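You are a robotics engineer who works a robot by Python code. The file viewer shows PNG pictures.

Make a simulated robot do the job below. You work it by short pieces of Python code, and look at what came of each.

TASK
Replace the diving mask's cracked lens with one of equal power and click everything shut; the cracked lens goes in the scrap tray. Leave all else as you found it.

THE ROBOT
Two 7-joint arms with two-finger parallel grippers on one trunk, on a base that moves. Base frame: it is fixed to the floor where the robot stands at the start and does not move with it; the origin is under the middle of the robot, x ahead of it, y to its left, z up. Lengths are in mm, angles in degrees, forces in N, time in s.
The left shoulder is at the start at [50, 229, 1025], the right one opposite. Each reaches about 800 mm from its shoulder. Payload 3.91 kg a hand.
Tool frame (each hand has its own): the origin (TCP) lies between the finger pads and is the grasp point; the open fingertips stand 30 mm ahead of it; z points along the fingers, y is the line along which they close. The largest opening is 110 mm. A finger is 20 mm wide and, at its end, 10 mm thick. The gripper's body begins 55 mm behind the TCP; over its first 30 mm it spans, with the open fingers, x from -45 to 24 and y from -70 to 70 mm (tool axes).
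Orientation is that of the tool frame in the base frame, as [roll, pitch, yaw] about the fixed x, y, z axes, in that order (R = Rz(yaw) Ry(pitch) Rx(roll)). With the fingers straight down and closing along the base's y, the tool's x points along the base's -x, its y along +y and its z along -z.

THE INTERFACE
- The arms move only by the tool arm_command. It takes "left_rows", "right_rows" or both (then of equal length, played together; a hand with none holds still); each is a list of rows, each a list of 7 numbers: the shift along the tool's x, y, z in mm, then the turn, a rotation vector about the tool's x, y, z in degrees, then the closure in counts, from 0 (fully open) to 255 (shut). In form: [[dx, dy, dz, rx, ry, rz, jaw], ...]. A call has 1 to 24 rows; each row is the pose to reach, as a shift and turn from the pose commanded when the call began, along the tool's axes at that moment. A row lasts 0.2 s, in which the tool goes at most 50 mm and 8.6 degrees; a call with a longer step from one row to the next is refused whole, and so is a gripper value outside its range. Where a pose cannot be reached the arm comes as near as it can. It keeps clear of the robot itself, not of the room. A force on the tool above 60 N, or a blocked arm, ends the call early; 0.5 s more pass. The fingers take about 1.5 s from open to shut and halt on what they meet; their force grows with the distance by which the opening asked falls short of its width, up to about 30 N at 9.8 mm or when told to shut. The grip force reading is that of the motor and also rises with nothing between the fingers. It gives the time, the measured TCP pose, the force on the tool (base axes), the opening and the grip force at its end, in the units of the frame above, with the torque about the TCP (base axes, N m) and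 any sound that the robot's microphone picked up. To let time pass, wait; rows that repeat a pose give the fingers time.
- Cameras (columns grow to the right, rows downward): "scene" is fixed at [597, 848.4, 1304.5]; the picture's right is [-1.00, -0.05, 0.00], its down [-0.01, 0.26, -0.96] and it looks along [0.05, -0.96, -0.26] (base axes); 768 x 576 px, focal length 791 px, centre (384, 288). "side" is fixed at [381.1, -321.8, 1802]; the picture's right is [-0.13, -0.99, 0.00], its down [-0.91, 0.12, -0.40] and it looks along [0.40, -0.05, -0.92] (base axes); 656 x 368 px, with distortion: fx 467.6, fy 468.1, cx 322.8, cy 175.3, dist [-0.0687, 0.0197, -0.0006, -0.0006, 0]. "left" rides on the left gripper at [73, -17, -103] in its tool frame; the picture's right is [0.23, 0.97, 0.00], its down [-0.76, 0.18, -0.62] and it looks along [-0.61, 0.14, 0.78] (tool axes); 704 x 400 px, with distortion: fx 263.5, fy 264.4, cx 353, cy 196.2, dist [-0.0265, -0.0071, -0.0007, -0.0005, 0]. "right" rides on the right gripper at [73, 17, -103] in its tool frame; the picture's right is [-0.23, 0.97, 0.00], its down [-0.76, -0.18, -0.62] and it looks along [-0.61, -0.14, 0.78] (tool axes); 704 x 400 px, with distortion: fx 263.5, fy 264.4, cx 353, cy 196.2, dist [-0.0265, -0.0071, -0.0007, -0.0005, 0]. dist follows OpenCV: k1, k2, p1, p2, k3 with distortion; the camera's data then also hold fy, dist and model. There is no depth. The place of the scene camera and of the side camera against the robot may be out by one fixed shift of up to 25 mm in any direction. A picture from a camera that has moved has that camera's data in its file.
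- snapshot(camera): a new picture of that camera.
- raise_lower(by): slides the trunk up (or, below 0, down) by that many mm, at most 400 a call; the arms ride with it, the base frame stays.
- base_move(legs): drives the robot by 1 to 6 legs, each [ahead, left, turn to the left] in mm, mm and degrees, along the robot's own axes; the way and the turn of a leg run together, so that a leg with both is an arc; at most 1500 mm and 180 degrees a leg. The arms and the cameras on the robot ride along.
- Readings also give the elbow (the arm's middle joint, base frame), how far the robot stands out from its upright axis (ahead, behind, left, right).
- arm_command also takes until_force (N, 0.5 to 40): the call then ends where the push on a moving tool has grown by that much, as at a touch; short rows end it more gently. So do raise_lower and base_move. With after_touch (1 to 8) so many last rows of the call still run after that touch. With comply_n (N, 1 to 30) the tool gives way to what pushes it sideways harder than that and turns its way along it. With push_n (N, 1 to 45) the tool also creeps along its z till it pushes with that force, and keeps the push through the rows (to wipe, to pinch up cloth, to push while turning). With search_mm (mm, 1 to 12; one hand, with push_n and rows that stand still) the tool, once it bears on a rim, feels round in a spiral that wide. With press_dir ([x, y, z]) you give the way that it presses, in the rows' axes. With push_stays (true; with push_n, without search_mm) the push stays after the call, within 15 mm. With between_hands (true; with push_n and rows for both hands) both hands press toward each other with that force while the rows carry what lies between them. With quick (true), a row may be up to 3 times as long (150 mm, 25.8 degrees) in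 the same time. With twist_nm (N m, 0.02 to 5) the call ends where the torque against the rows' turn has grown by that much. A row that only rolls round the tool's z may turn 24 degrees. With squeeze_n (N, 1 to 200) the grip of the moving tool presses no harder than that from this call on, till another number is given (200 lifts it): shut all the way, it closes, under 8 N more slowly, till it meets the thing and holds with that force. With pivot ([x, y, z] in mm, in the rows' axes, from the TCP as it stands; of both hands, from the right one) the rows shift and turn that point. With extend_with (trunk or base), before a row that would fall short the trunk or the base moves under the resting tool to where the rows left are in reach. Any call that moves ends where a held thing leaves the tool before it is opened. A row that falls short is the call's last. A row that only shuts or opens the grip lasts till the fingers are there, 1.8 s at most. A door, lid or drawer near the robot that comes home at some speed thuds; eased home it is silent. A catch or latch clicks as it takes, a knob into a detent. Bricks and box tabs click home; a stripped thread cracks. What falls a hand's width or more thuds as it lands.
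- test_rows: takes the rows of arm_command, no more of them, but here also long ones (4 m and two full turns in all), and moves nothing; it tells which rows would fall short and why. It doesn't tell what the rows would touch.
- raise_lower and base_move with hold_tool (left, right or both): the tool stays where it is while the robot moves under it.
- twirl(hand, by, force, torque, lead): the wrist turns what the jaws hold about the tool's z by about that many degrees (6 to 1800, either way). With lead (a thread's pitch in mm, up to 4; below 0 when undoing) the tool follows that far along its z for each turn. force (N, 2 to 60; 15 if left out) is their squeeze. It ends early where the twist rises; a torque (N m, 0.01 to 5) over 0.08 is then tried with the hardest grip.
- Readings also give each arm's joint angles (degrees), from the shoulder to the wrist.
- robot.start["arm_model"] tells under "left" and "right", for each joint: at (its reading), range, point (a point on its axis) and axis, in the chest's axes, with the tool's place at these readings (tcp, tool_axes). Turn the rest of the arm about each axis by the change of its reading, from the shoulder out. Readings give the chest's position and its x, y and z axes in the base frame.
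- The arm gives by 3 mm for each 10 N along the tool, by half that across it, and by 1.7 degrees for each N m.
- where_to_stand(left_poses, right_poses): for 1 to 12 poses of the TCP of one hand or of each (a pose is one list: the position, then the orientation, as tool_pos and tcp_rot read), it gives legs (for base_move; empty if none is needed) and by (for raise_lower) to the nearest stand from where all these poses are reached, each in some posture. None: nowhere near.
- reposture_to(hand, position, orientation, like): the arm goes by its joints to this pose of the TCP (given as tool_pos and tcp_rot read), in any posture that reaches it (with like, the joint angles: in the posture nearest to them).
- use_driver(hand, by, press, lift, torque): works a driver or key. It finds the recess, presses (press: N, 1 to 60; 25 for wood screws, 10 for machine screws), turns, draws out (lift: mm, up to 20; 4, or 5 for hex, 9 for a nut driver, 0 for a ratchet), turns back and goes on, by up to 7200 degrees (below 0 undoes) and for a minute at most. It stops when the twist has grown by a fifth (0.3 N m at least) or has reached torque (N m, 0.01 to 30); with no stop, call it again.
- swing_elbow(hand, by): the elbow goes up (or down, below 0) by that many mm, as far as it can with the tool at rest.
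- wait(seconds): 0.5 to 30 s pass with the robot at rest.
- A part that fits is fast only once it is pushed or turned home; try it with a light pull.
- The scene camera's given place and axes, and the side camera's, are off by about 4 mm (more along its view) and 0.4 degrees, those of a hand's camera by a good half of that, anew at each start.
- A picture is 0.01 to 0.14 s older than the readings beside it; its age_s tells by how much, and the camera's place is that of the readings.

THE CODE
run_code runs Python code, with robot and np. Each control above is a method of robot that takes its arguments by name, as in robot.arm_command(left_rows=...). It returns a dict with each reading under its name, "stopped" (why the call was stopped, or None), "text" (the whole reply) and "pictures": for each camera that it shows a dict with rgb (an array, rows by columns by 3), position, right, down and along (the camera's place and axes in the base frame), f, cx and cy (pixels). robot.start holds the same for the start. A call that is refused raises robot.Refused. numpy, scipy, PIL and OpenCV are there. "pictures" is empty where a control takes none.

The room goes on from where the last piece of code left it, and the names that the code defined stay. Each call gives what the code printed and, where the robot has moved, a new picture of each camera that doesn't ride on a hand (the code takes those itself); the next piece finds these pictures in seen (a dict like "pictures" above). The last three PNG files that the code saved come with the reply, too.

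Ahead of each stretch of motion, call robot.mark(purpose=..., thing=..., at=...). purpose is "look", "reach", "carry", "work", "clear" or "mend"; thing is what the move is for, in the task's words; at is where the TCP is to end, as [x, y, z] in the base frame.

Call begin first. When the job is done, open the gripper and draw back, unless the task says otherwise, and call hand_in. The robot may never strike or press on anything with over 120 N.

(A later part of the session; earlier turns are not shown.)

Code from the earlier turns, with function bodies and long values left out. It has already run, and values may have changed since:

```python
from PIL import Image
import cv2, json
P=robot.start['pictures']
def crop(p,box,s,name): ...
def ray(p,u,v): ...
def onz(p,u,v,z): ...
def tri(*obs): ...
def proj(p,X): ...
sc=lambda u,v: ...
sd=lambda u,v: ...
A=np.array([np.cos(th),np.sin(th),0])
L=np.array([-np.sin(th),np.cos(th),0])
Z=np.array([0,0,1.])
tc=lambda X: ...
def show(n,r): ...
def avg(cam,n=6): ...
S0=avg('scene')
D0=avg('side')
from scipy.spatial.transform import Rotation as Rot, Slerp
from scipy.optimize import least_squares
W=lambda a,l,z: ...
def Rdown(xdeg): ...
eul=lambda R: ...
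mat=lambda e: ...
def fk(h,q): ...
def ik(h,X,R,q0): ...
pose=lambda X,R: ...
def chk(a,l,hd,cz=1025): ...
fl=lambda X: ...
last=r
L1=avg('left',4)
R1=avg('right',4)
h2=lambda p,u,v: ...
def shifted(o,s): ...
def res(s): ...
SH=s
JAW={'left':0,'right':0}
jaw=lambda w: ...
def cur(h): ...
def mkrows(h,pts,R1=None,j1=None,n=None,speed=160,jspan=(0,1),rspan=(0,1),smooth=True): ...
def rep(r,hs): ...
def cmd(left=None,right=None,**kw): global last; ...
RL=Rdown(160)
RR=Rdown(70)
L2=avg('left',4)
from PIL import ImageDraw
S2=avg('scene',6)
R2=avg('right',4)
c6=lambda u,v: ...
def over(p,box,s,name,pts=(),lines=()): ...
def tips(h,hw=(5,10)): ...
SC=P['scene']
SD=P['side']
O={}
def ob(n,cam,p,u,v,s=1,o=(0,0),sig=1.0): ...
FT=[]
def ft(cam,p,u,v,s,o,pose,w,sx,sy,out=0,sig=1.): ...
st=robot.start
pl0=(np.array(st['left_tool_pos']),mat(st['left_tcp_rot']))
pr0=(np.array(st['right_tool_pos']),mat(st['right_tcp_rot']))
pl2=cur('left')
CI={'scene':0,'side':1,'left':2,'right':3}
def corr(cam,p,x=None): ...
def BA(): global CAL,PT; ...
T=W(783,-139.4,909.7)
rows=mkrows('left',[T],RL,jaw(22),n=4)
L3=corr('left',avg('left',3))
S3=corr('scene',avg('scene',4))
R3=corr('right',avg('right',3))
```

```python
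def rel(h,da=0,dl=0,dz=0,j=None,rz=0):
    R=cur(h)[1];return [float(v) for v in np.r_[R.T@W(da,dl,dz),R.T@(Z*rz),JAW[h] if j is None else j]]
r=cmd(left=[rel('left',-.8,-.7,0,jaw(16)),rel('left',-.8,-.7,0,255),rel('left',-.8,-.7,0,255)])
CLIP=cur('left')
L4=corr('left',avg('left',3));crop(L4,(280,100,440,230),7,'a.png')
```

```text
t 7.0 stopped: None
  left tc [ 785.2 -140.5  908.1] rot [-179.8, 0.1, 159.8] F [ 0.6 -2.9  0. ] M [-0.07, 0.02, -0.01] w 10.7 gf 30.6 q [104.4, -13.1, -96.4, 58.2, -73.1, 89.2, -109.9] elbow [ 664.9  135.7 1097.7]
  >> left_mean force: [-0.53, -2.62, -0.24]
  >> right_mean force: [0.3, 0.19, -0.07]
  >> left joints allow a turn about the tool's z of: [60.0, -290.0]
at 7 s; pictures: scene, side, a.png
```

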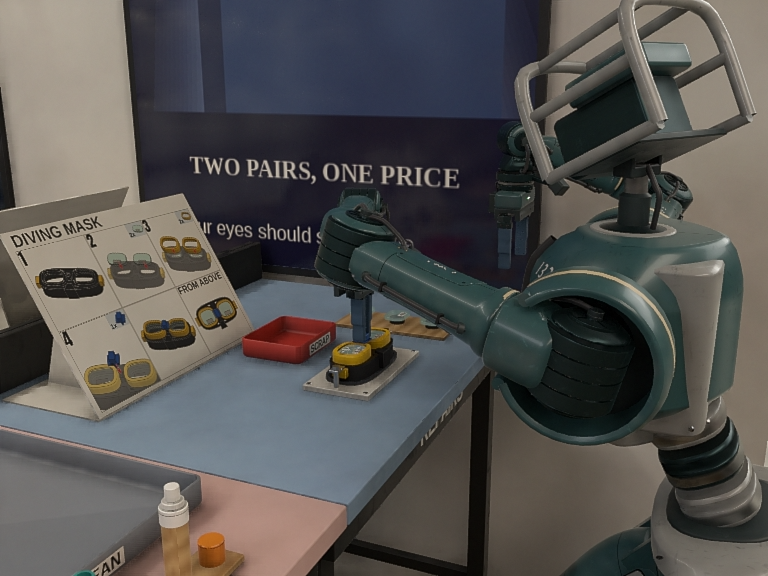

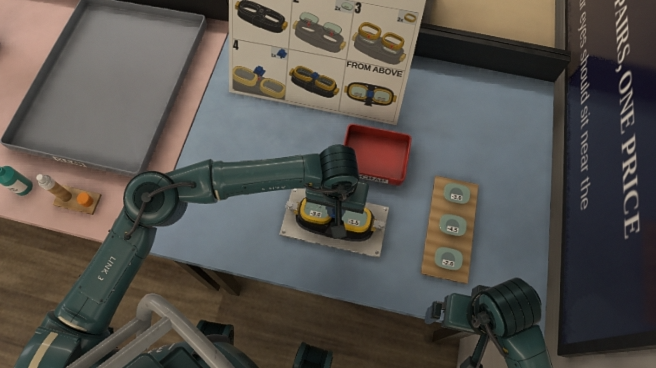

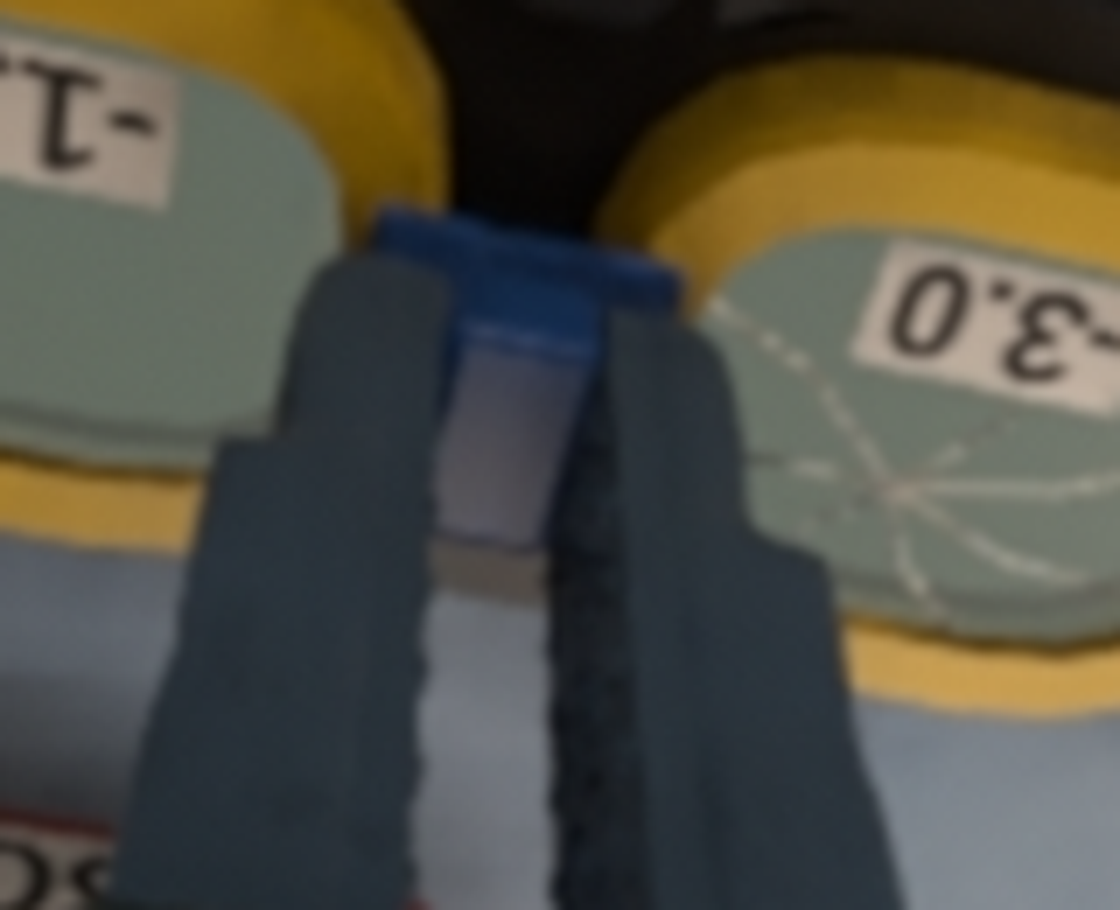

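```python
meas=lambda h:(np.array(last[h+'_tool_pos'],float),mat(last[h+'_tcp_rot']))
CMD={'left':(W(783.8,-139.0,908.6),RL.copy()),'right':(meas('right')[0],Rdown(160))}
def cur(h): return CMD[h]
def cmd(left=None,right=None,**kw):
    global last
    a={}
    if left:a['left_rows']=left
    if right:a['right_rows']=right
    r=robot.arm_command(**a,**kw);last=r
    for h,x in (('left',left),('right',right)):
        if x:
            JAW[h]=x[-1][6];p,R=CMD[h]
            CMD[h]=(p+R@np.array(x[-1][:3]),R@Rot.from_rotvec(x[-1][3:6],degrees=True).as_matrix())
            print(h,'cmd',tc(CMD[h][0]),'(STOPPED: cmd stale)' if r['stopped'] else '')
    rep(r,[h for h,x in (('left',left),('right',right)) if x]);return r
CLIP=W(783.8,-139.4,908.6)
robot.mark(purpose='work',thing="diving mask's bridge clip",at=fl(CLIP+32*Z))
r=cmd(left=[rel('left',0,-.4,z) for z in (2,4.5,7,10,13,17,22,27,32)],until_force=38)
L5=corr('left',avg('left',3));S5=corr('scene',avg('scene',4));R5=corr('right',avg('right',3))
crop(L5,(280,100,440,230),7,'a.png');crop(S5,(320,300,410,380),10,'b.png');crop(R5,(560,160,704,260),7,'c.png')
```

```text
left cmd [ 783.8 -139.4  940.6] 
t 9.2 stopped: None
  left tc [ 784.8 -140.   942.1] rot [-179.9, 0.1, 159.8] F [-0.2 -0.2 -0.3] M [-0.02, -0.01, 0.01] w 10.7 gf 30.0 q [107.3, -13.7, -94.2, 55.8, -71.6, 92.6, -110.9] elbow [ 658.9  133.6 1110.8]
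  >> left joints allow a turn about the tool's z of: [60.0, -280.0]
  >> heard: pop
at 9 s; pictures: scene, side, a.png, b.png, c.png
```

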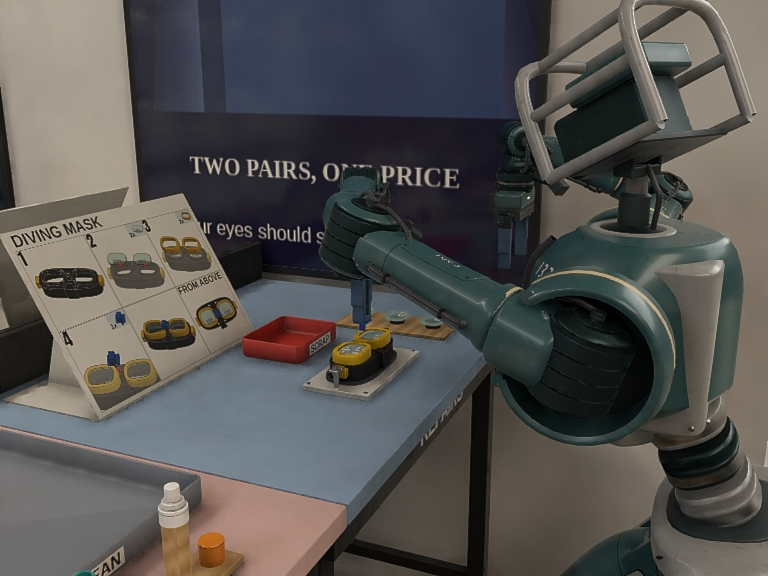

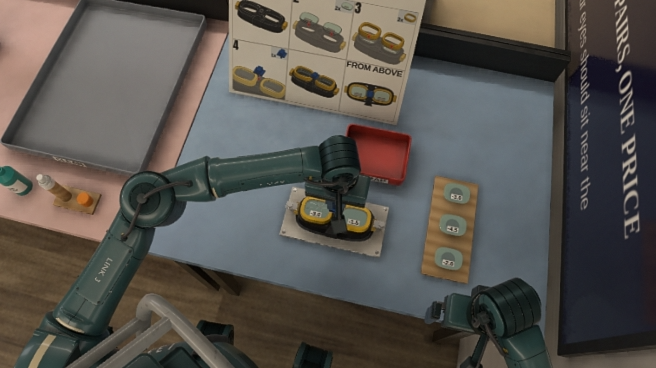

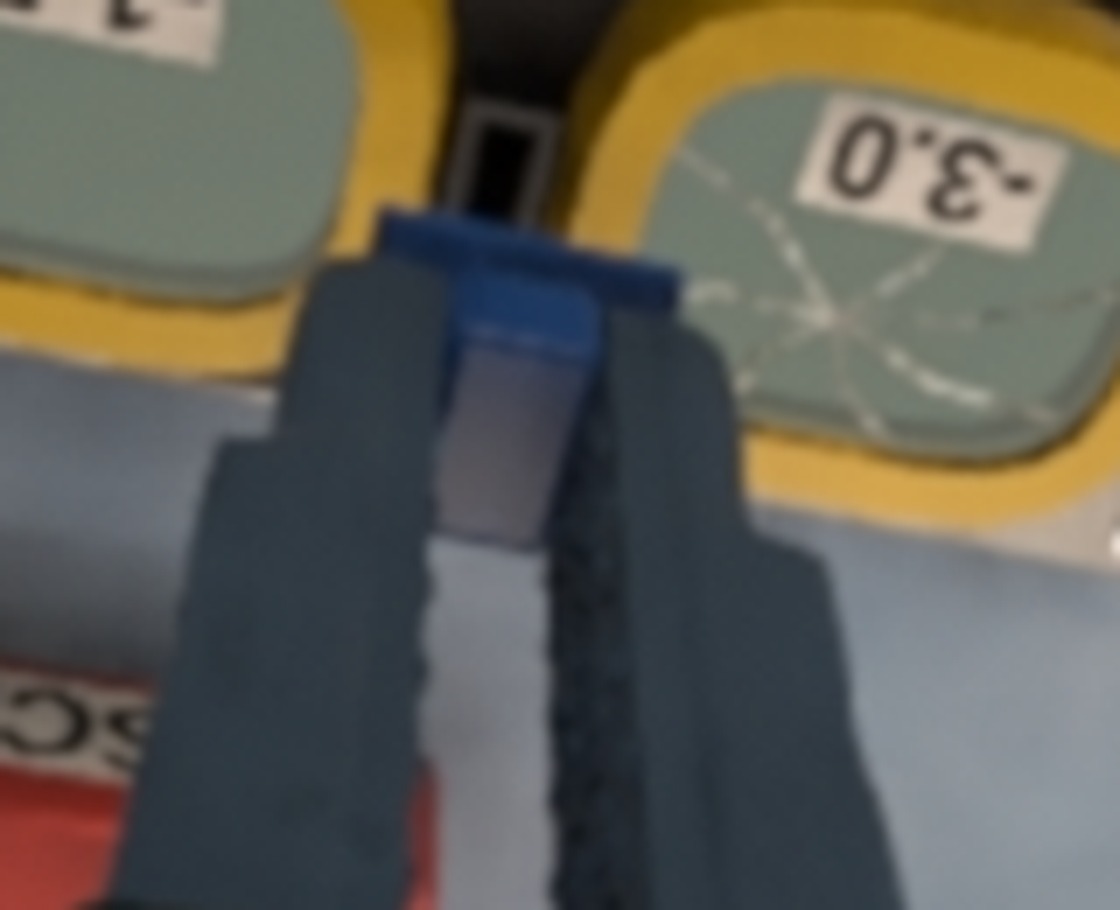

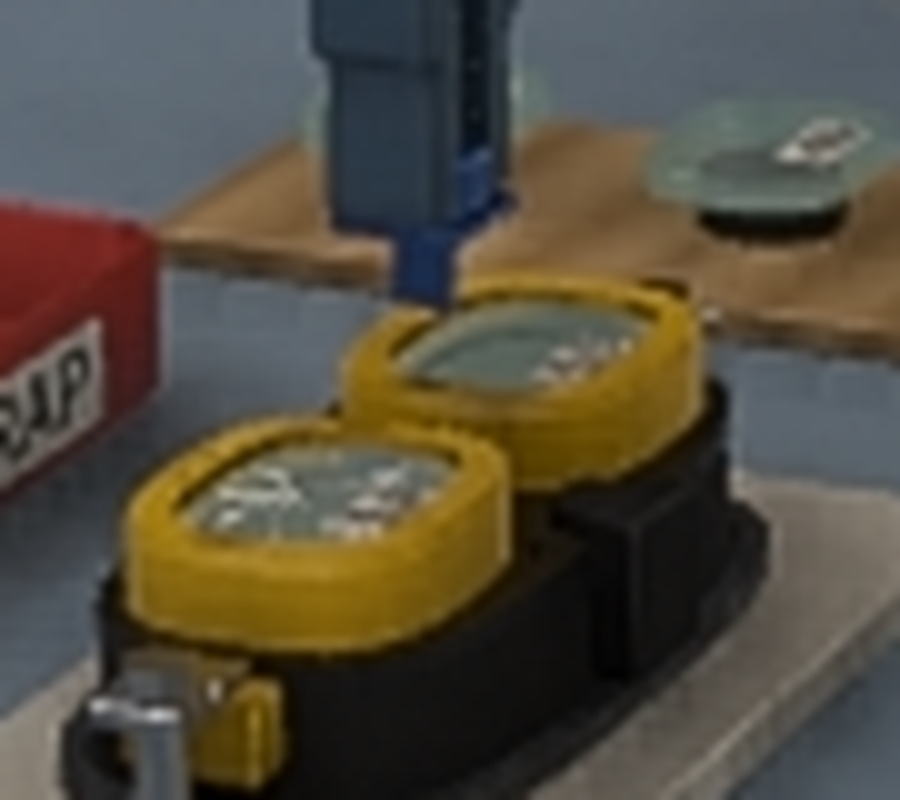

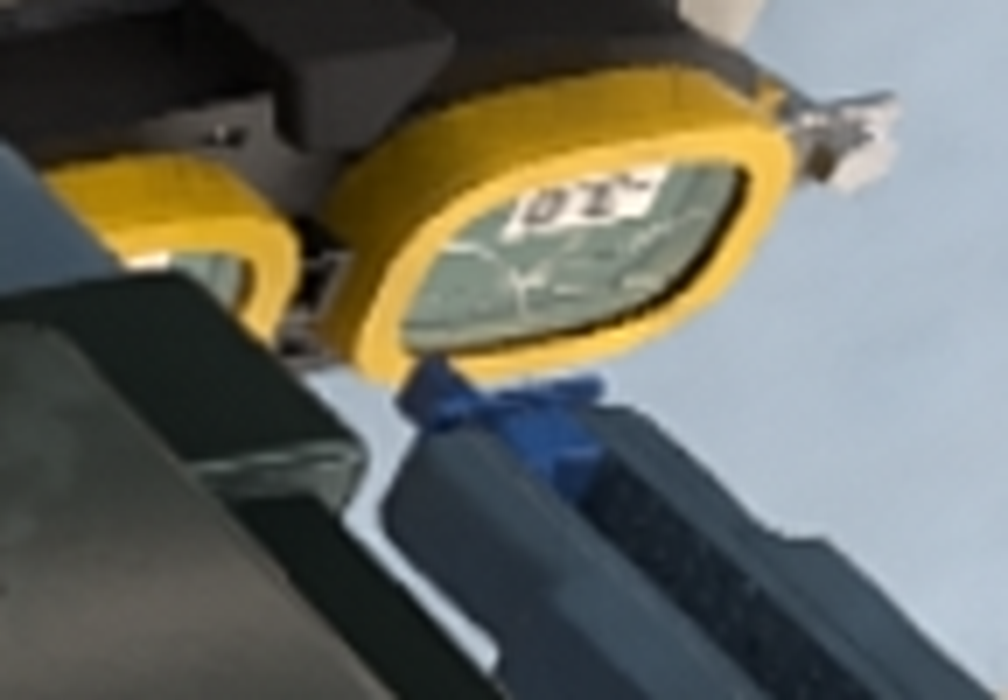

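```python
def rect(p,z,a0,l0,ha=50,hl=60,s=10,name=None,shapes=()):
    a=a0+ha-(np.arange(2*ha*s)+.5)/s;l=l0+hl-(np.arange(2*hl*s)+.5)/s
    ll,aa=np.meshgrid(l,a);X=aa[...,None]*A+ll[...,None]*L+z*Z-np.array(p['position'])
    w=X@p['along'];x=X@p['right']/w;y=X@p['down']/w
    k1,k2,p1,p2,k3=p.get('dist',np.zeros(5));r2=x*x+y*y;g=1+k1*r2+k2*r2*r2
    xd=x*g+2*p1*x*y+p2*(r2+2*x*x);yd=y*g+p1*(r2+2*y*y)+2*p2*x*y
    im=cv2.remap(p['rgb'],(p['f']*xd+p['cx']).astype('f4'),(p.get('fy',p['f'])*yd+p['cy']).astype('f4'),cv2.INTER_CUBIC)
    I=Image.fromarray(im);d=ImageDraw.Draw(I)
    f=lambda a,l:((l0+hl-l)*s,(a0+ha-a)*s)
    for v in range(int(np.ceil((a0-ha)/10))*10,int(a0+ha)+1,10):
        d.text((2,f(v,0)[1]-5),str(v),fill='white')
        for u in range(int(np.ceil((l0-hl)/10))*10,int(l0+hl)+1,10):
            x,y=f(v,u);d.line([x-3,y,x+3,y],fill='cyan');d.line([x,y-3,x,y+3],fill='cyan');d.text((x-10,2),str(u),fill='white')
    for sh in shapes: d.line([f(*tc(q)[:2]) for q in sh],fill='magenta')
    if name:I.save(name)
    return im
L2c=corr('left',L2)
rect(L2c,876,783,-100,name='a.png');rect(L5,876,783,-100,name='b.png');rect(R5,876,783,-100,name='c.png')
```

```text
at 9 s; pictures: a.png, b.png, c.png
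```

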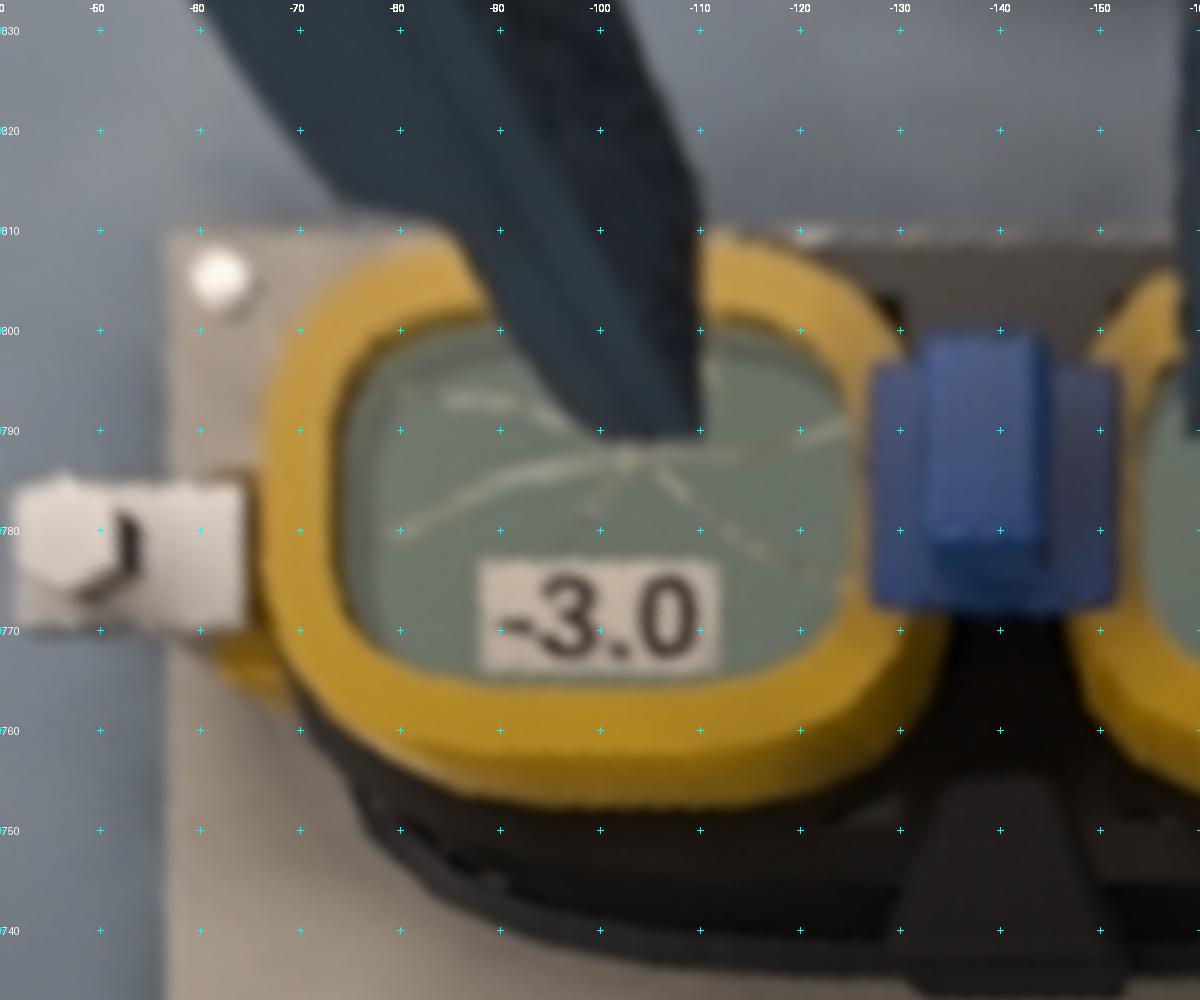

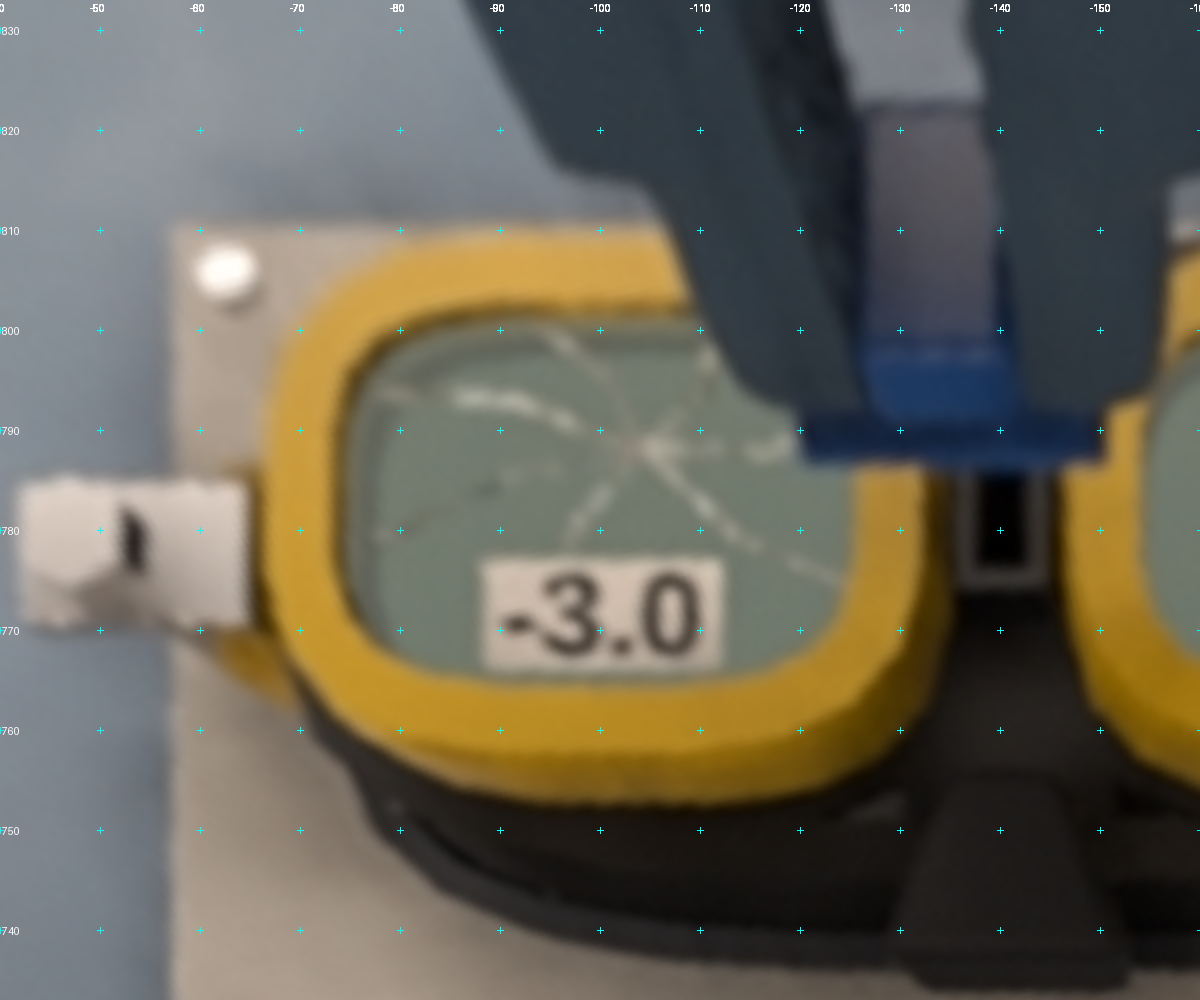

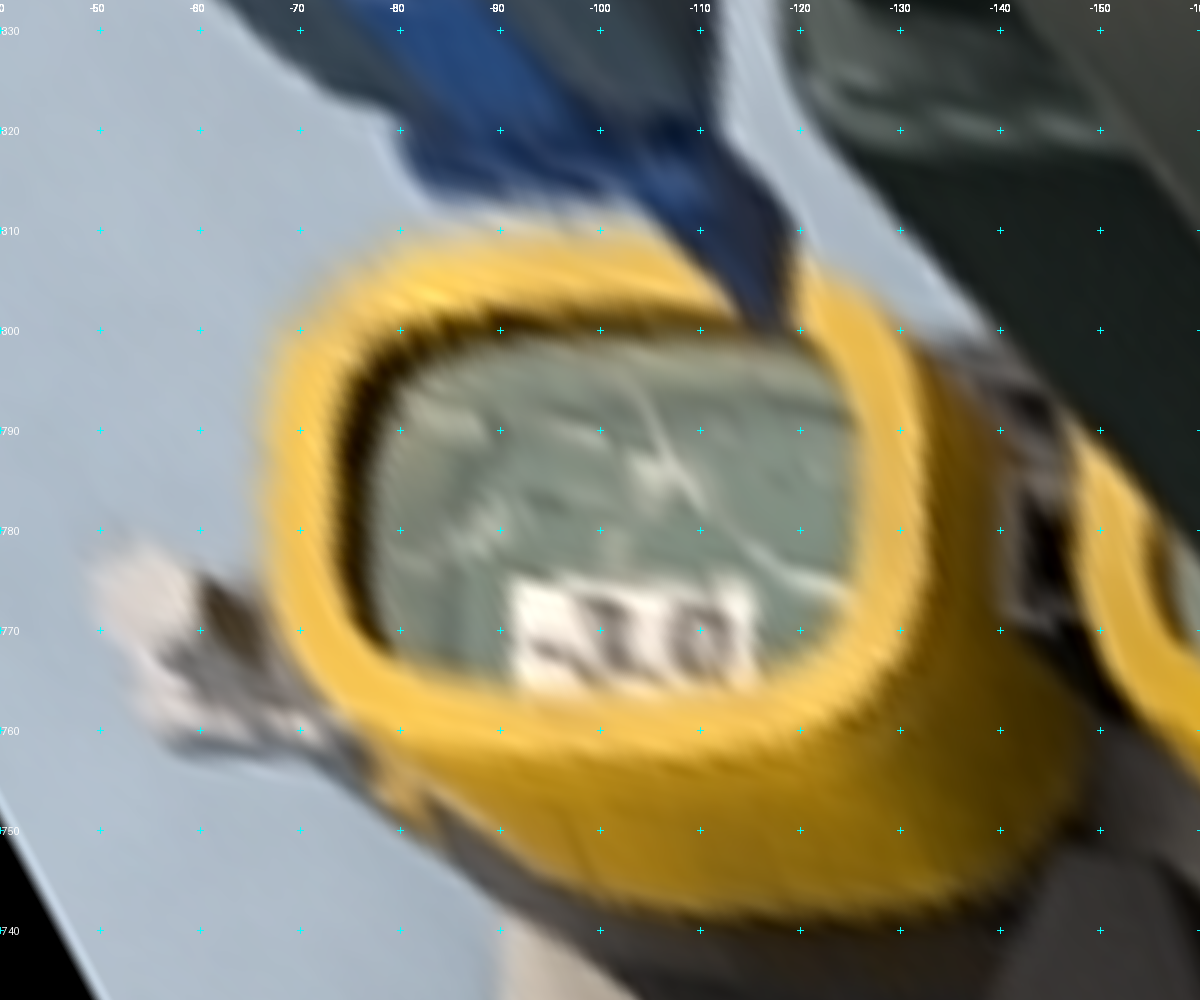

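```python
RING=W(783.6,-99.5,895.5)
rr=mkrows('right',[W(775,-115,985),W(783.6,-99.5,932)],RR,jaw(70),n=16,rspan=(0,.92))
lr=mkrows('left',[W(780,-110,1000),W(740,140,1035)],RL,n=9);lr+= [lr[-1]]*(len(rr)-len(lr))
print(robot.test_rows(left_rows=lr,right_rows=rr)['text'])
print(np.abs(np.diff(np.array(rr)[:,5])).max(),np.linalg.norm(np.diff(np.array(lr)[:,:3],axis=0),axis=1).max())
```

```text
right hand would fall short: row 14, 15, 16 (row 14: joint 1, 2 at its end (1 is at the shoulder); short by 21.0 mm and 5.0 degrees; the last pose is in reach with the trunk moved by 250.0 mm; with extend_with the robot looks for a place from which the rows are in reach)
7.919709578804344 45.01574075378158
at 9 s; pictures: scene, side
```

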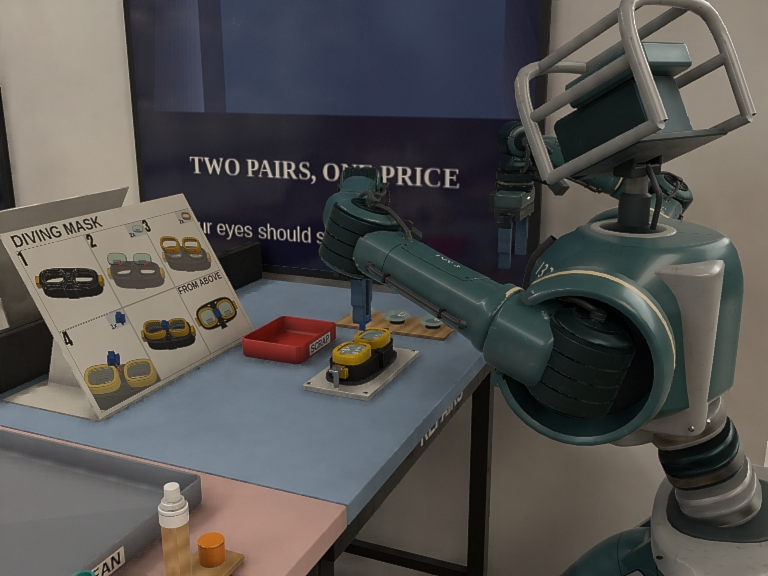

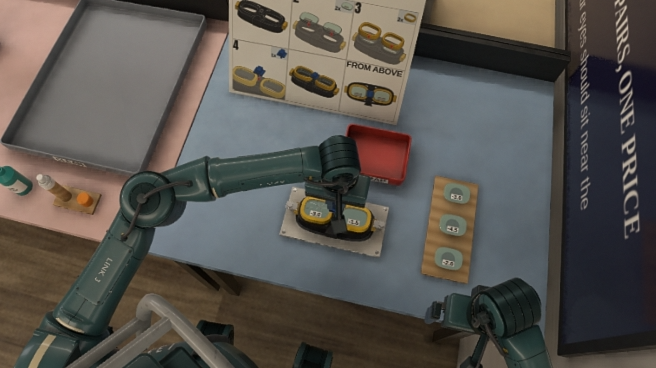

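```python
def chest(): 
    return np.array(last['chest position']),np.array(last['chest axes']).T
c,Rb=chest();q0=np.array(last['right_joint angles'])
TP=W(775,-115,985)
q1,e=ik('right',Rb.T@(TP-c),Rb.T@RR,np.array([105,35,-85,96,-70,98,-25.]));print(q1.round(),e)
for t in np.linspace(0,1,11):
    x,R,pts=fk('right',q0+(q1-q0)*t)
    print(tc(Rb@x+c),tc(Rb@R[:,2]*100),'elbow',tc(Rb@pts[3]+c),'wrist',tc(Rb@pts[5]+c))
```

```text
[108.  31. -87.  95. -73. 101. -24.] 0.0006138330269148249
[ 598.5 -399.8 1001. ] [  -0.    0. -100.] elbow [ 356.6 -536.7 1076.7] wrist [ 598.6 -399.8 1191. ]
[ 620.8 -388.3  986.7] [  1.   11.9 -99.3] elbow [ 380.1 -540.9 1047.3] wrist [ 619.  -410.9 1175.4]
[ 645.2 -369.8  975.5] [  0.7  21.5 -97.6] elbow [ 409.6 -539.9 1024.1] wrist [ 644.  -410.7 1161. ]
[ 670.1 -344.9  967.9] [ -0.9  28.6 -95.8] elbow [ 443.4 -533.9 1008.3] wrist [ 671.7 -399.2 1150. ]
[ 693.9 -314.7  964.2] [ -3.2  32.7 -94.4] elbow [ 479.6 -523.1 1000.6] wrist [ 699.9 -376.8 1143.6]
[ 715.1 -280.5  963.9] [ -5.8  33.9 -93.9] elbow [ 516.  -507.6 1001.6] wrist [ 726.  -344.9 1142.3]
[ 733.  -244.2  966.2] [ -7.9  32.1 -94.4] elbow [ 550.7 -487.8 1010.9] wrist [ 747.9 -305.1 1145.5]
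[ 747.1 -207.6  970. ] [ -8.9  27.5 -95.7] elbow [ 581.8 -464.2 1027.8] wrist [ 764.  -259.8 1151.9]
[ 758.1 -172.7  974.6] [ -8.2  20.4 -97.6] elbow [ 607.5 -437.1 1051.3] wrist [ 773.6 -211.4 1160. ]
[ 767.  -141.4  979.5] [ -5.3  11.1 -99.2] elbow [ 626.4 -407.2 1079.9] wrist [ 776.9 -162.3 1168.1]
[ 775. -115.  985.] [  -0.    0. -100.] elbow [ 637.8 -374.9 1111.9] wrist [ 774.9 -114.9 1175. ]
at 9 s; pictures: none, as the robot has not moved
```

```python
PARKL=W(740,140,1035)
robot.mark(purpose='carry',thing="diving mask's bridge clip",at=fl(PARKL))
r=cmd(left=mkrows('left',[W(780,-110,1000),PARKL],RL,n=9))
assert not r['stopped']
TP=W(783.6,-99.5,965)
q1,e=ik('right',Rb.T@(TP-c),Rb.T@RR,np.array([105,28,-88,96,-74,98,-25.]));print(q1.round(),e)
robot.mark(purpose='reach',thing="ring over the cracked lens",at=fl(RING))
r=robot.reposture_to(hand='right',position=fl(TP),orientation=fl(eul(RR)),like=fl(q1));last=r;rep(r,['right','left'])
CMD['right']=(TP,RR.copy())
R6=corr('right',avg('right',4));L6=corr('left',avg('left',3))
crop(R6,(0,0,704,400),2,'a.png');rect(R6,876,783,-100,name='b.png');crop(L6,(0,0,704,400),2,'c.png')
```

```text
left cmd [ 740.  140. 1035.] 
t 11.5 stopped: None
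  left tc [ 740.9  142.4 1034.2] rot [-179.9, 0.1, 159.8] F [-0.1 -0.  -0.5] M [0.01, -0.04, 0.01] w 10.7 gf 30.1 q [117.4, 37.3, -88.5, 99.8, -65.0, 103.6, -114.4] elbow [ 604.2  399.3 1143.5]
  >> left joints allow a turn about the tool's z of: [60.0, -310.0]
[106.  29. -88.  94. -75.  99. -24.] 0.0002482346487012074
t 14.4 stopped: None
  right tc [785.7 -99.6 966.1] rot [179.9, -0.1, 69.8] F [-1.3  0.1 -0.2] M [-0.01, 0.01, 0.03] w 110.1 gf 0.0 q [105.4, 28.6, -86.9, 93.4, -75.8, 99.4, -23.6] elbow [ 647.5 -362.8 1101.2]
  left tc [ 742.6  141.  1034.4] rot [-179.9, 0.1, 159.8] F [-0.1  0.5 -0.1] M [-0.02, 0.01, 0.01] w 10.7 gf 29.5 q [118.7, 37.1, -90.0, 99.6, -64.2, 102.8, -114.8] elbow [ 603.4  397.7 1148.3]
at 14 s; pictures: scene, side, a.png, b.png, c.png
```

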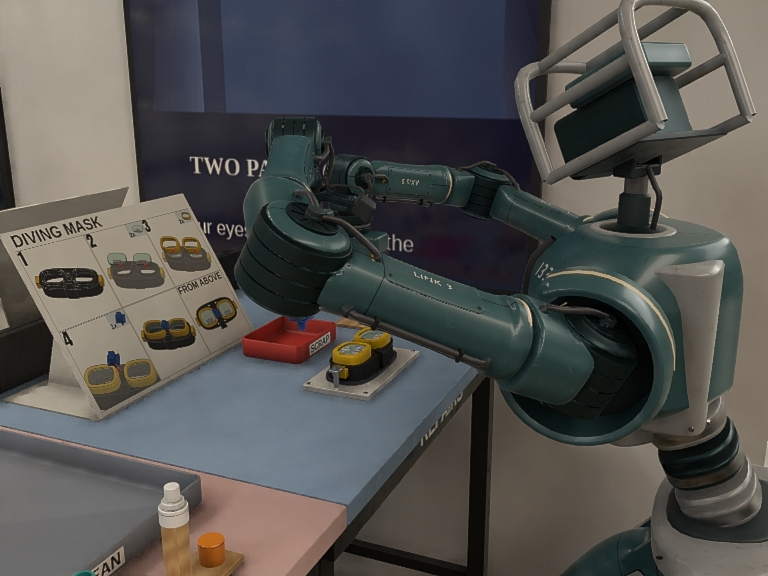

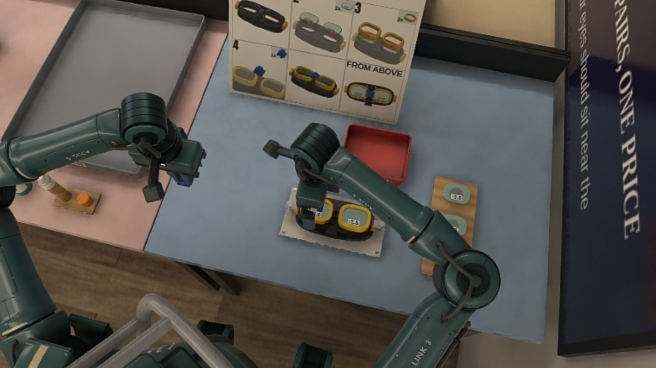

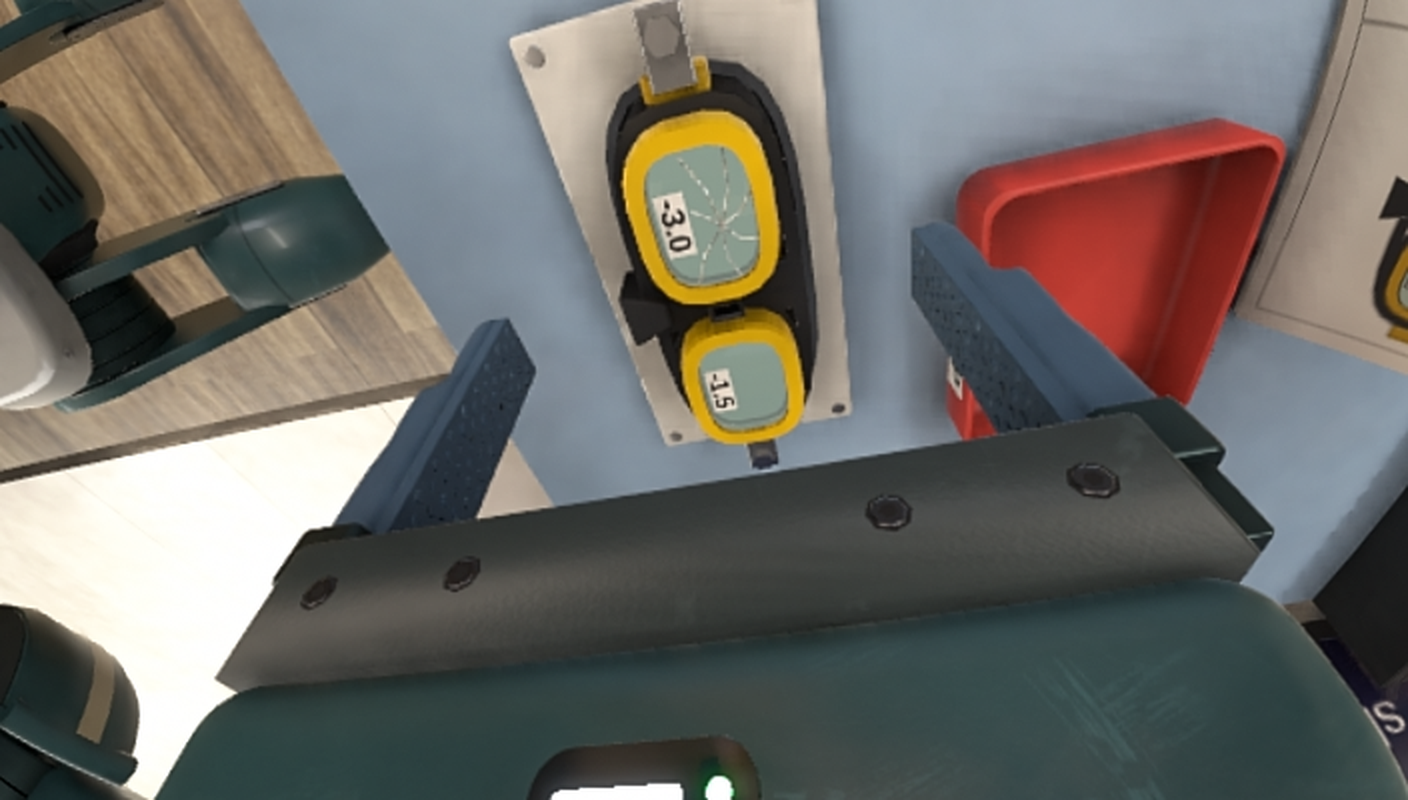

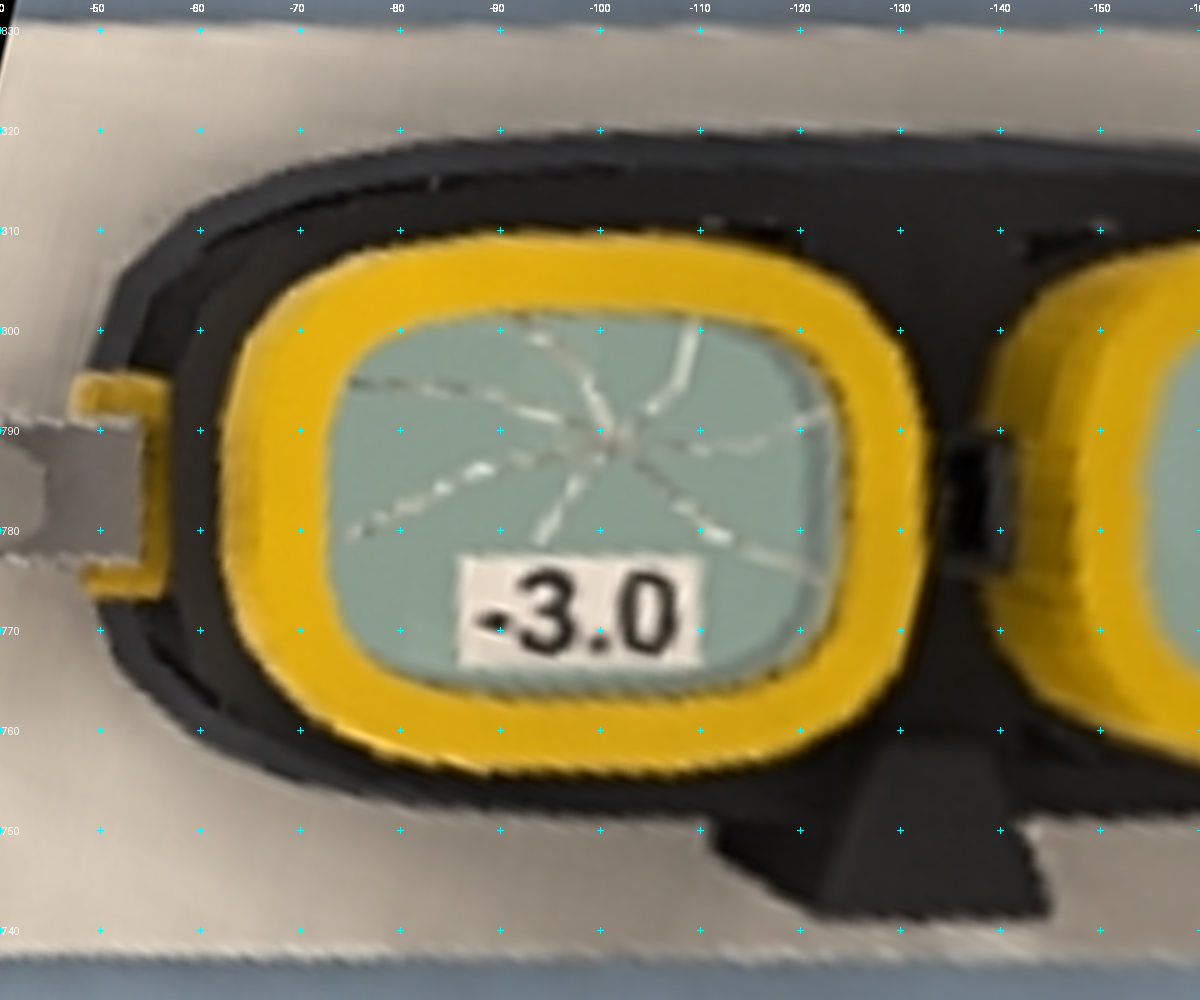

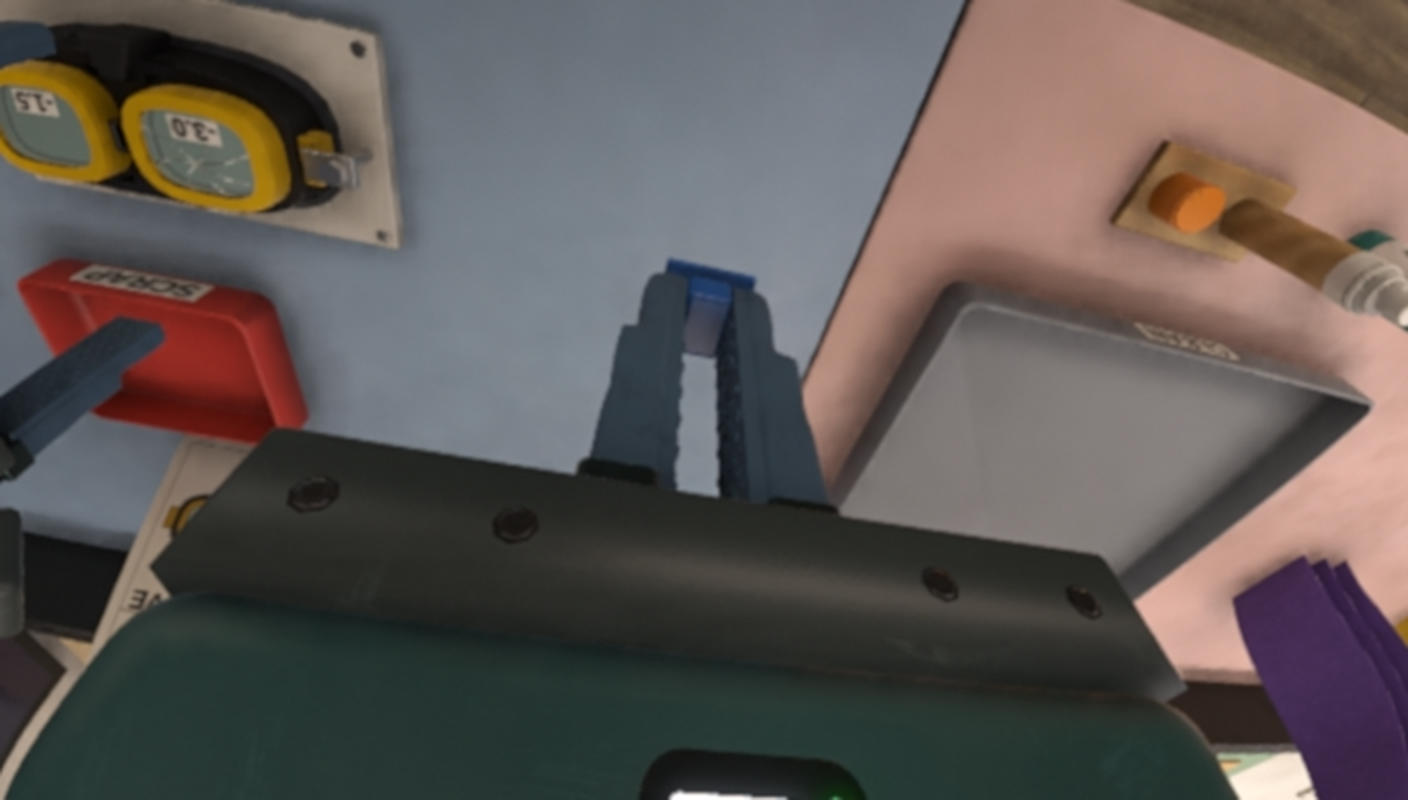

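```python
CMD['right']=(W(785.3,-99.6,965.7),RR.copy())
RING=W(783.0,-99.0,894.5)
r=cmd(right=mkrows('right',[RING],RR,jaw(62),n=7,jspan=(0,.7)))
R7=corr('right',avg('right',4));S7=corr('scene',avg('scene',4))
crop(R7,(250,60,470,230),6,'a.png');rect(R7,876,783,-100,name='b.png');crop(S7,(315,310,405,390),10,'c.png')
```

```text
right cmd [783.  -99.  894.5] 
t 16.3 stopped: None
  right tc [781.9 -99.7 893.2] rot [179.9, -0.1, 69.8] F [-0.4 -0.8 -0.5] M [-0.01, 0.0, 0.01] w 61.8 gf 0.1 q [98.6, 30.2, -90.4, 98.3, -82.2, 92.8, -21.7] elbow [ 651.9 -371.5 1066. ]
  >> right joints allow a turn about the tool's z of: [210.0, -150.0]
at 16 s; pictures: scene, side, a.png, b.png, c.png
```

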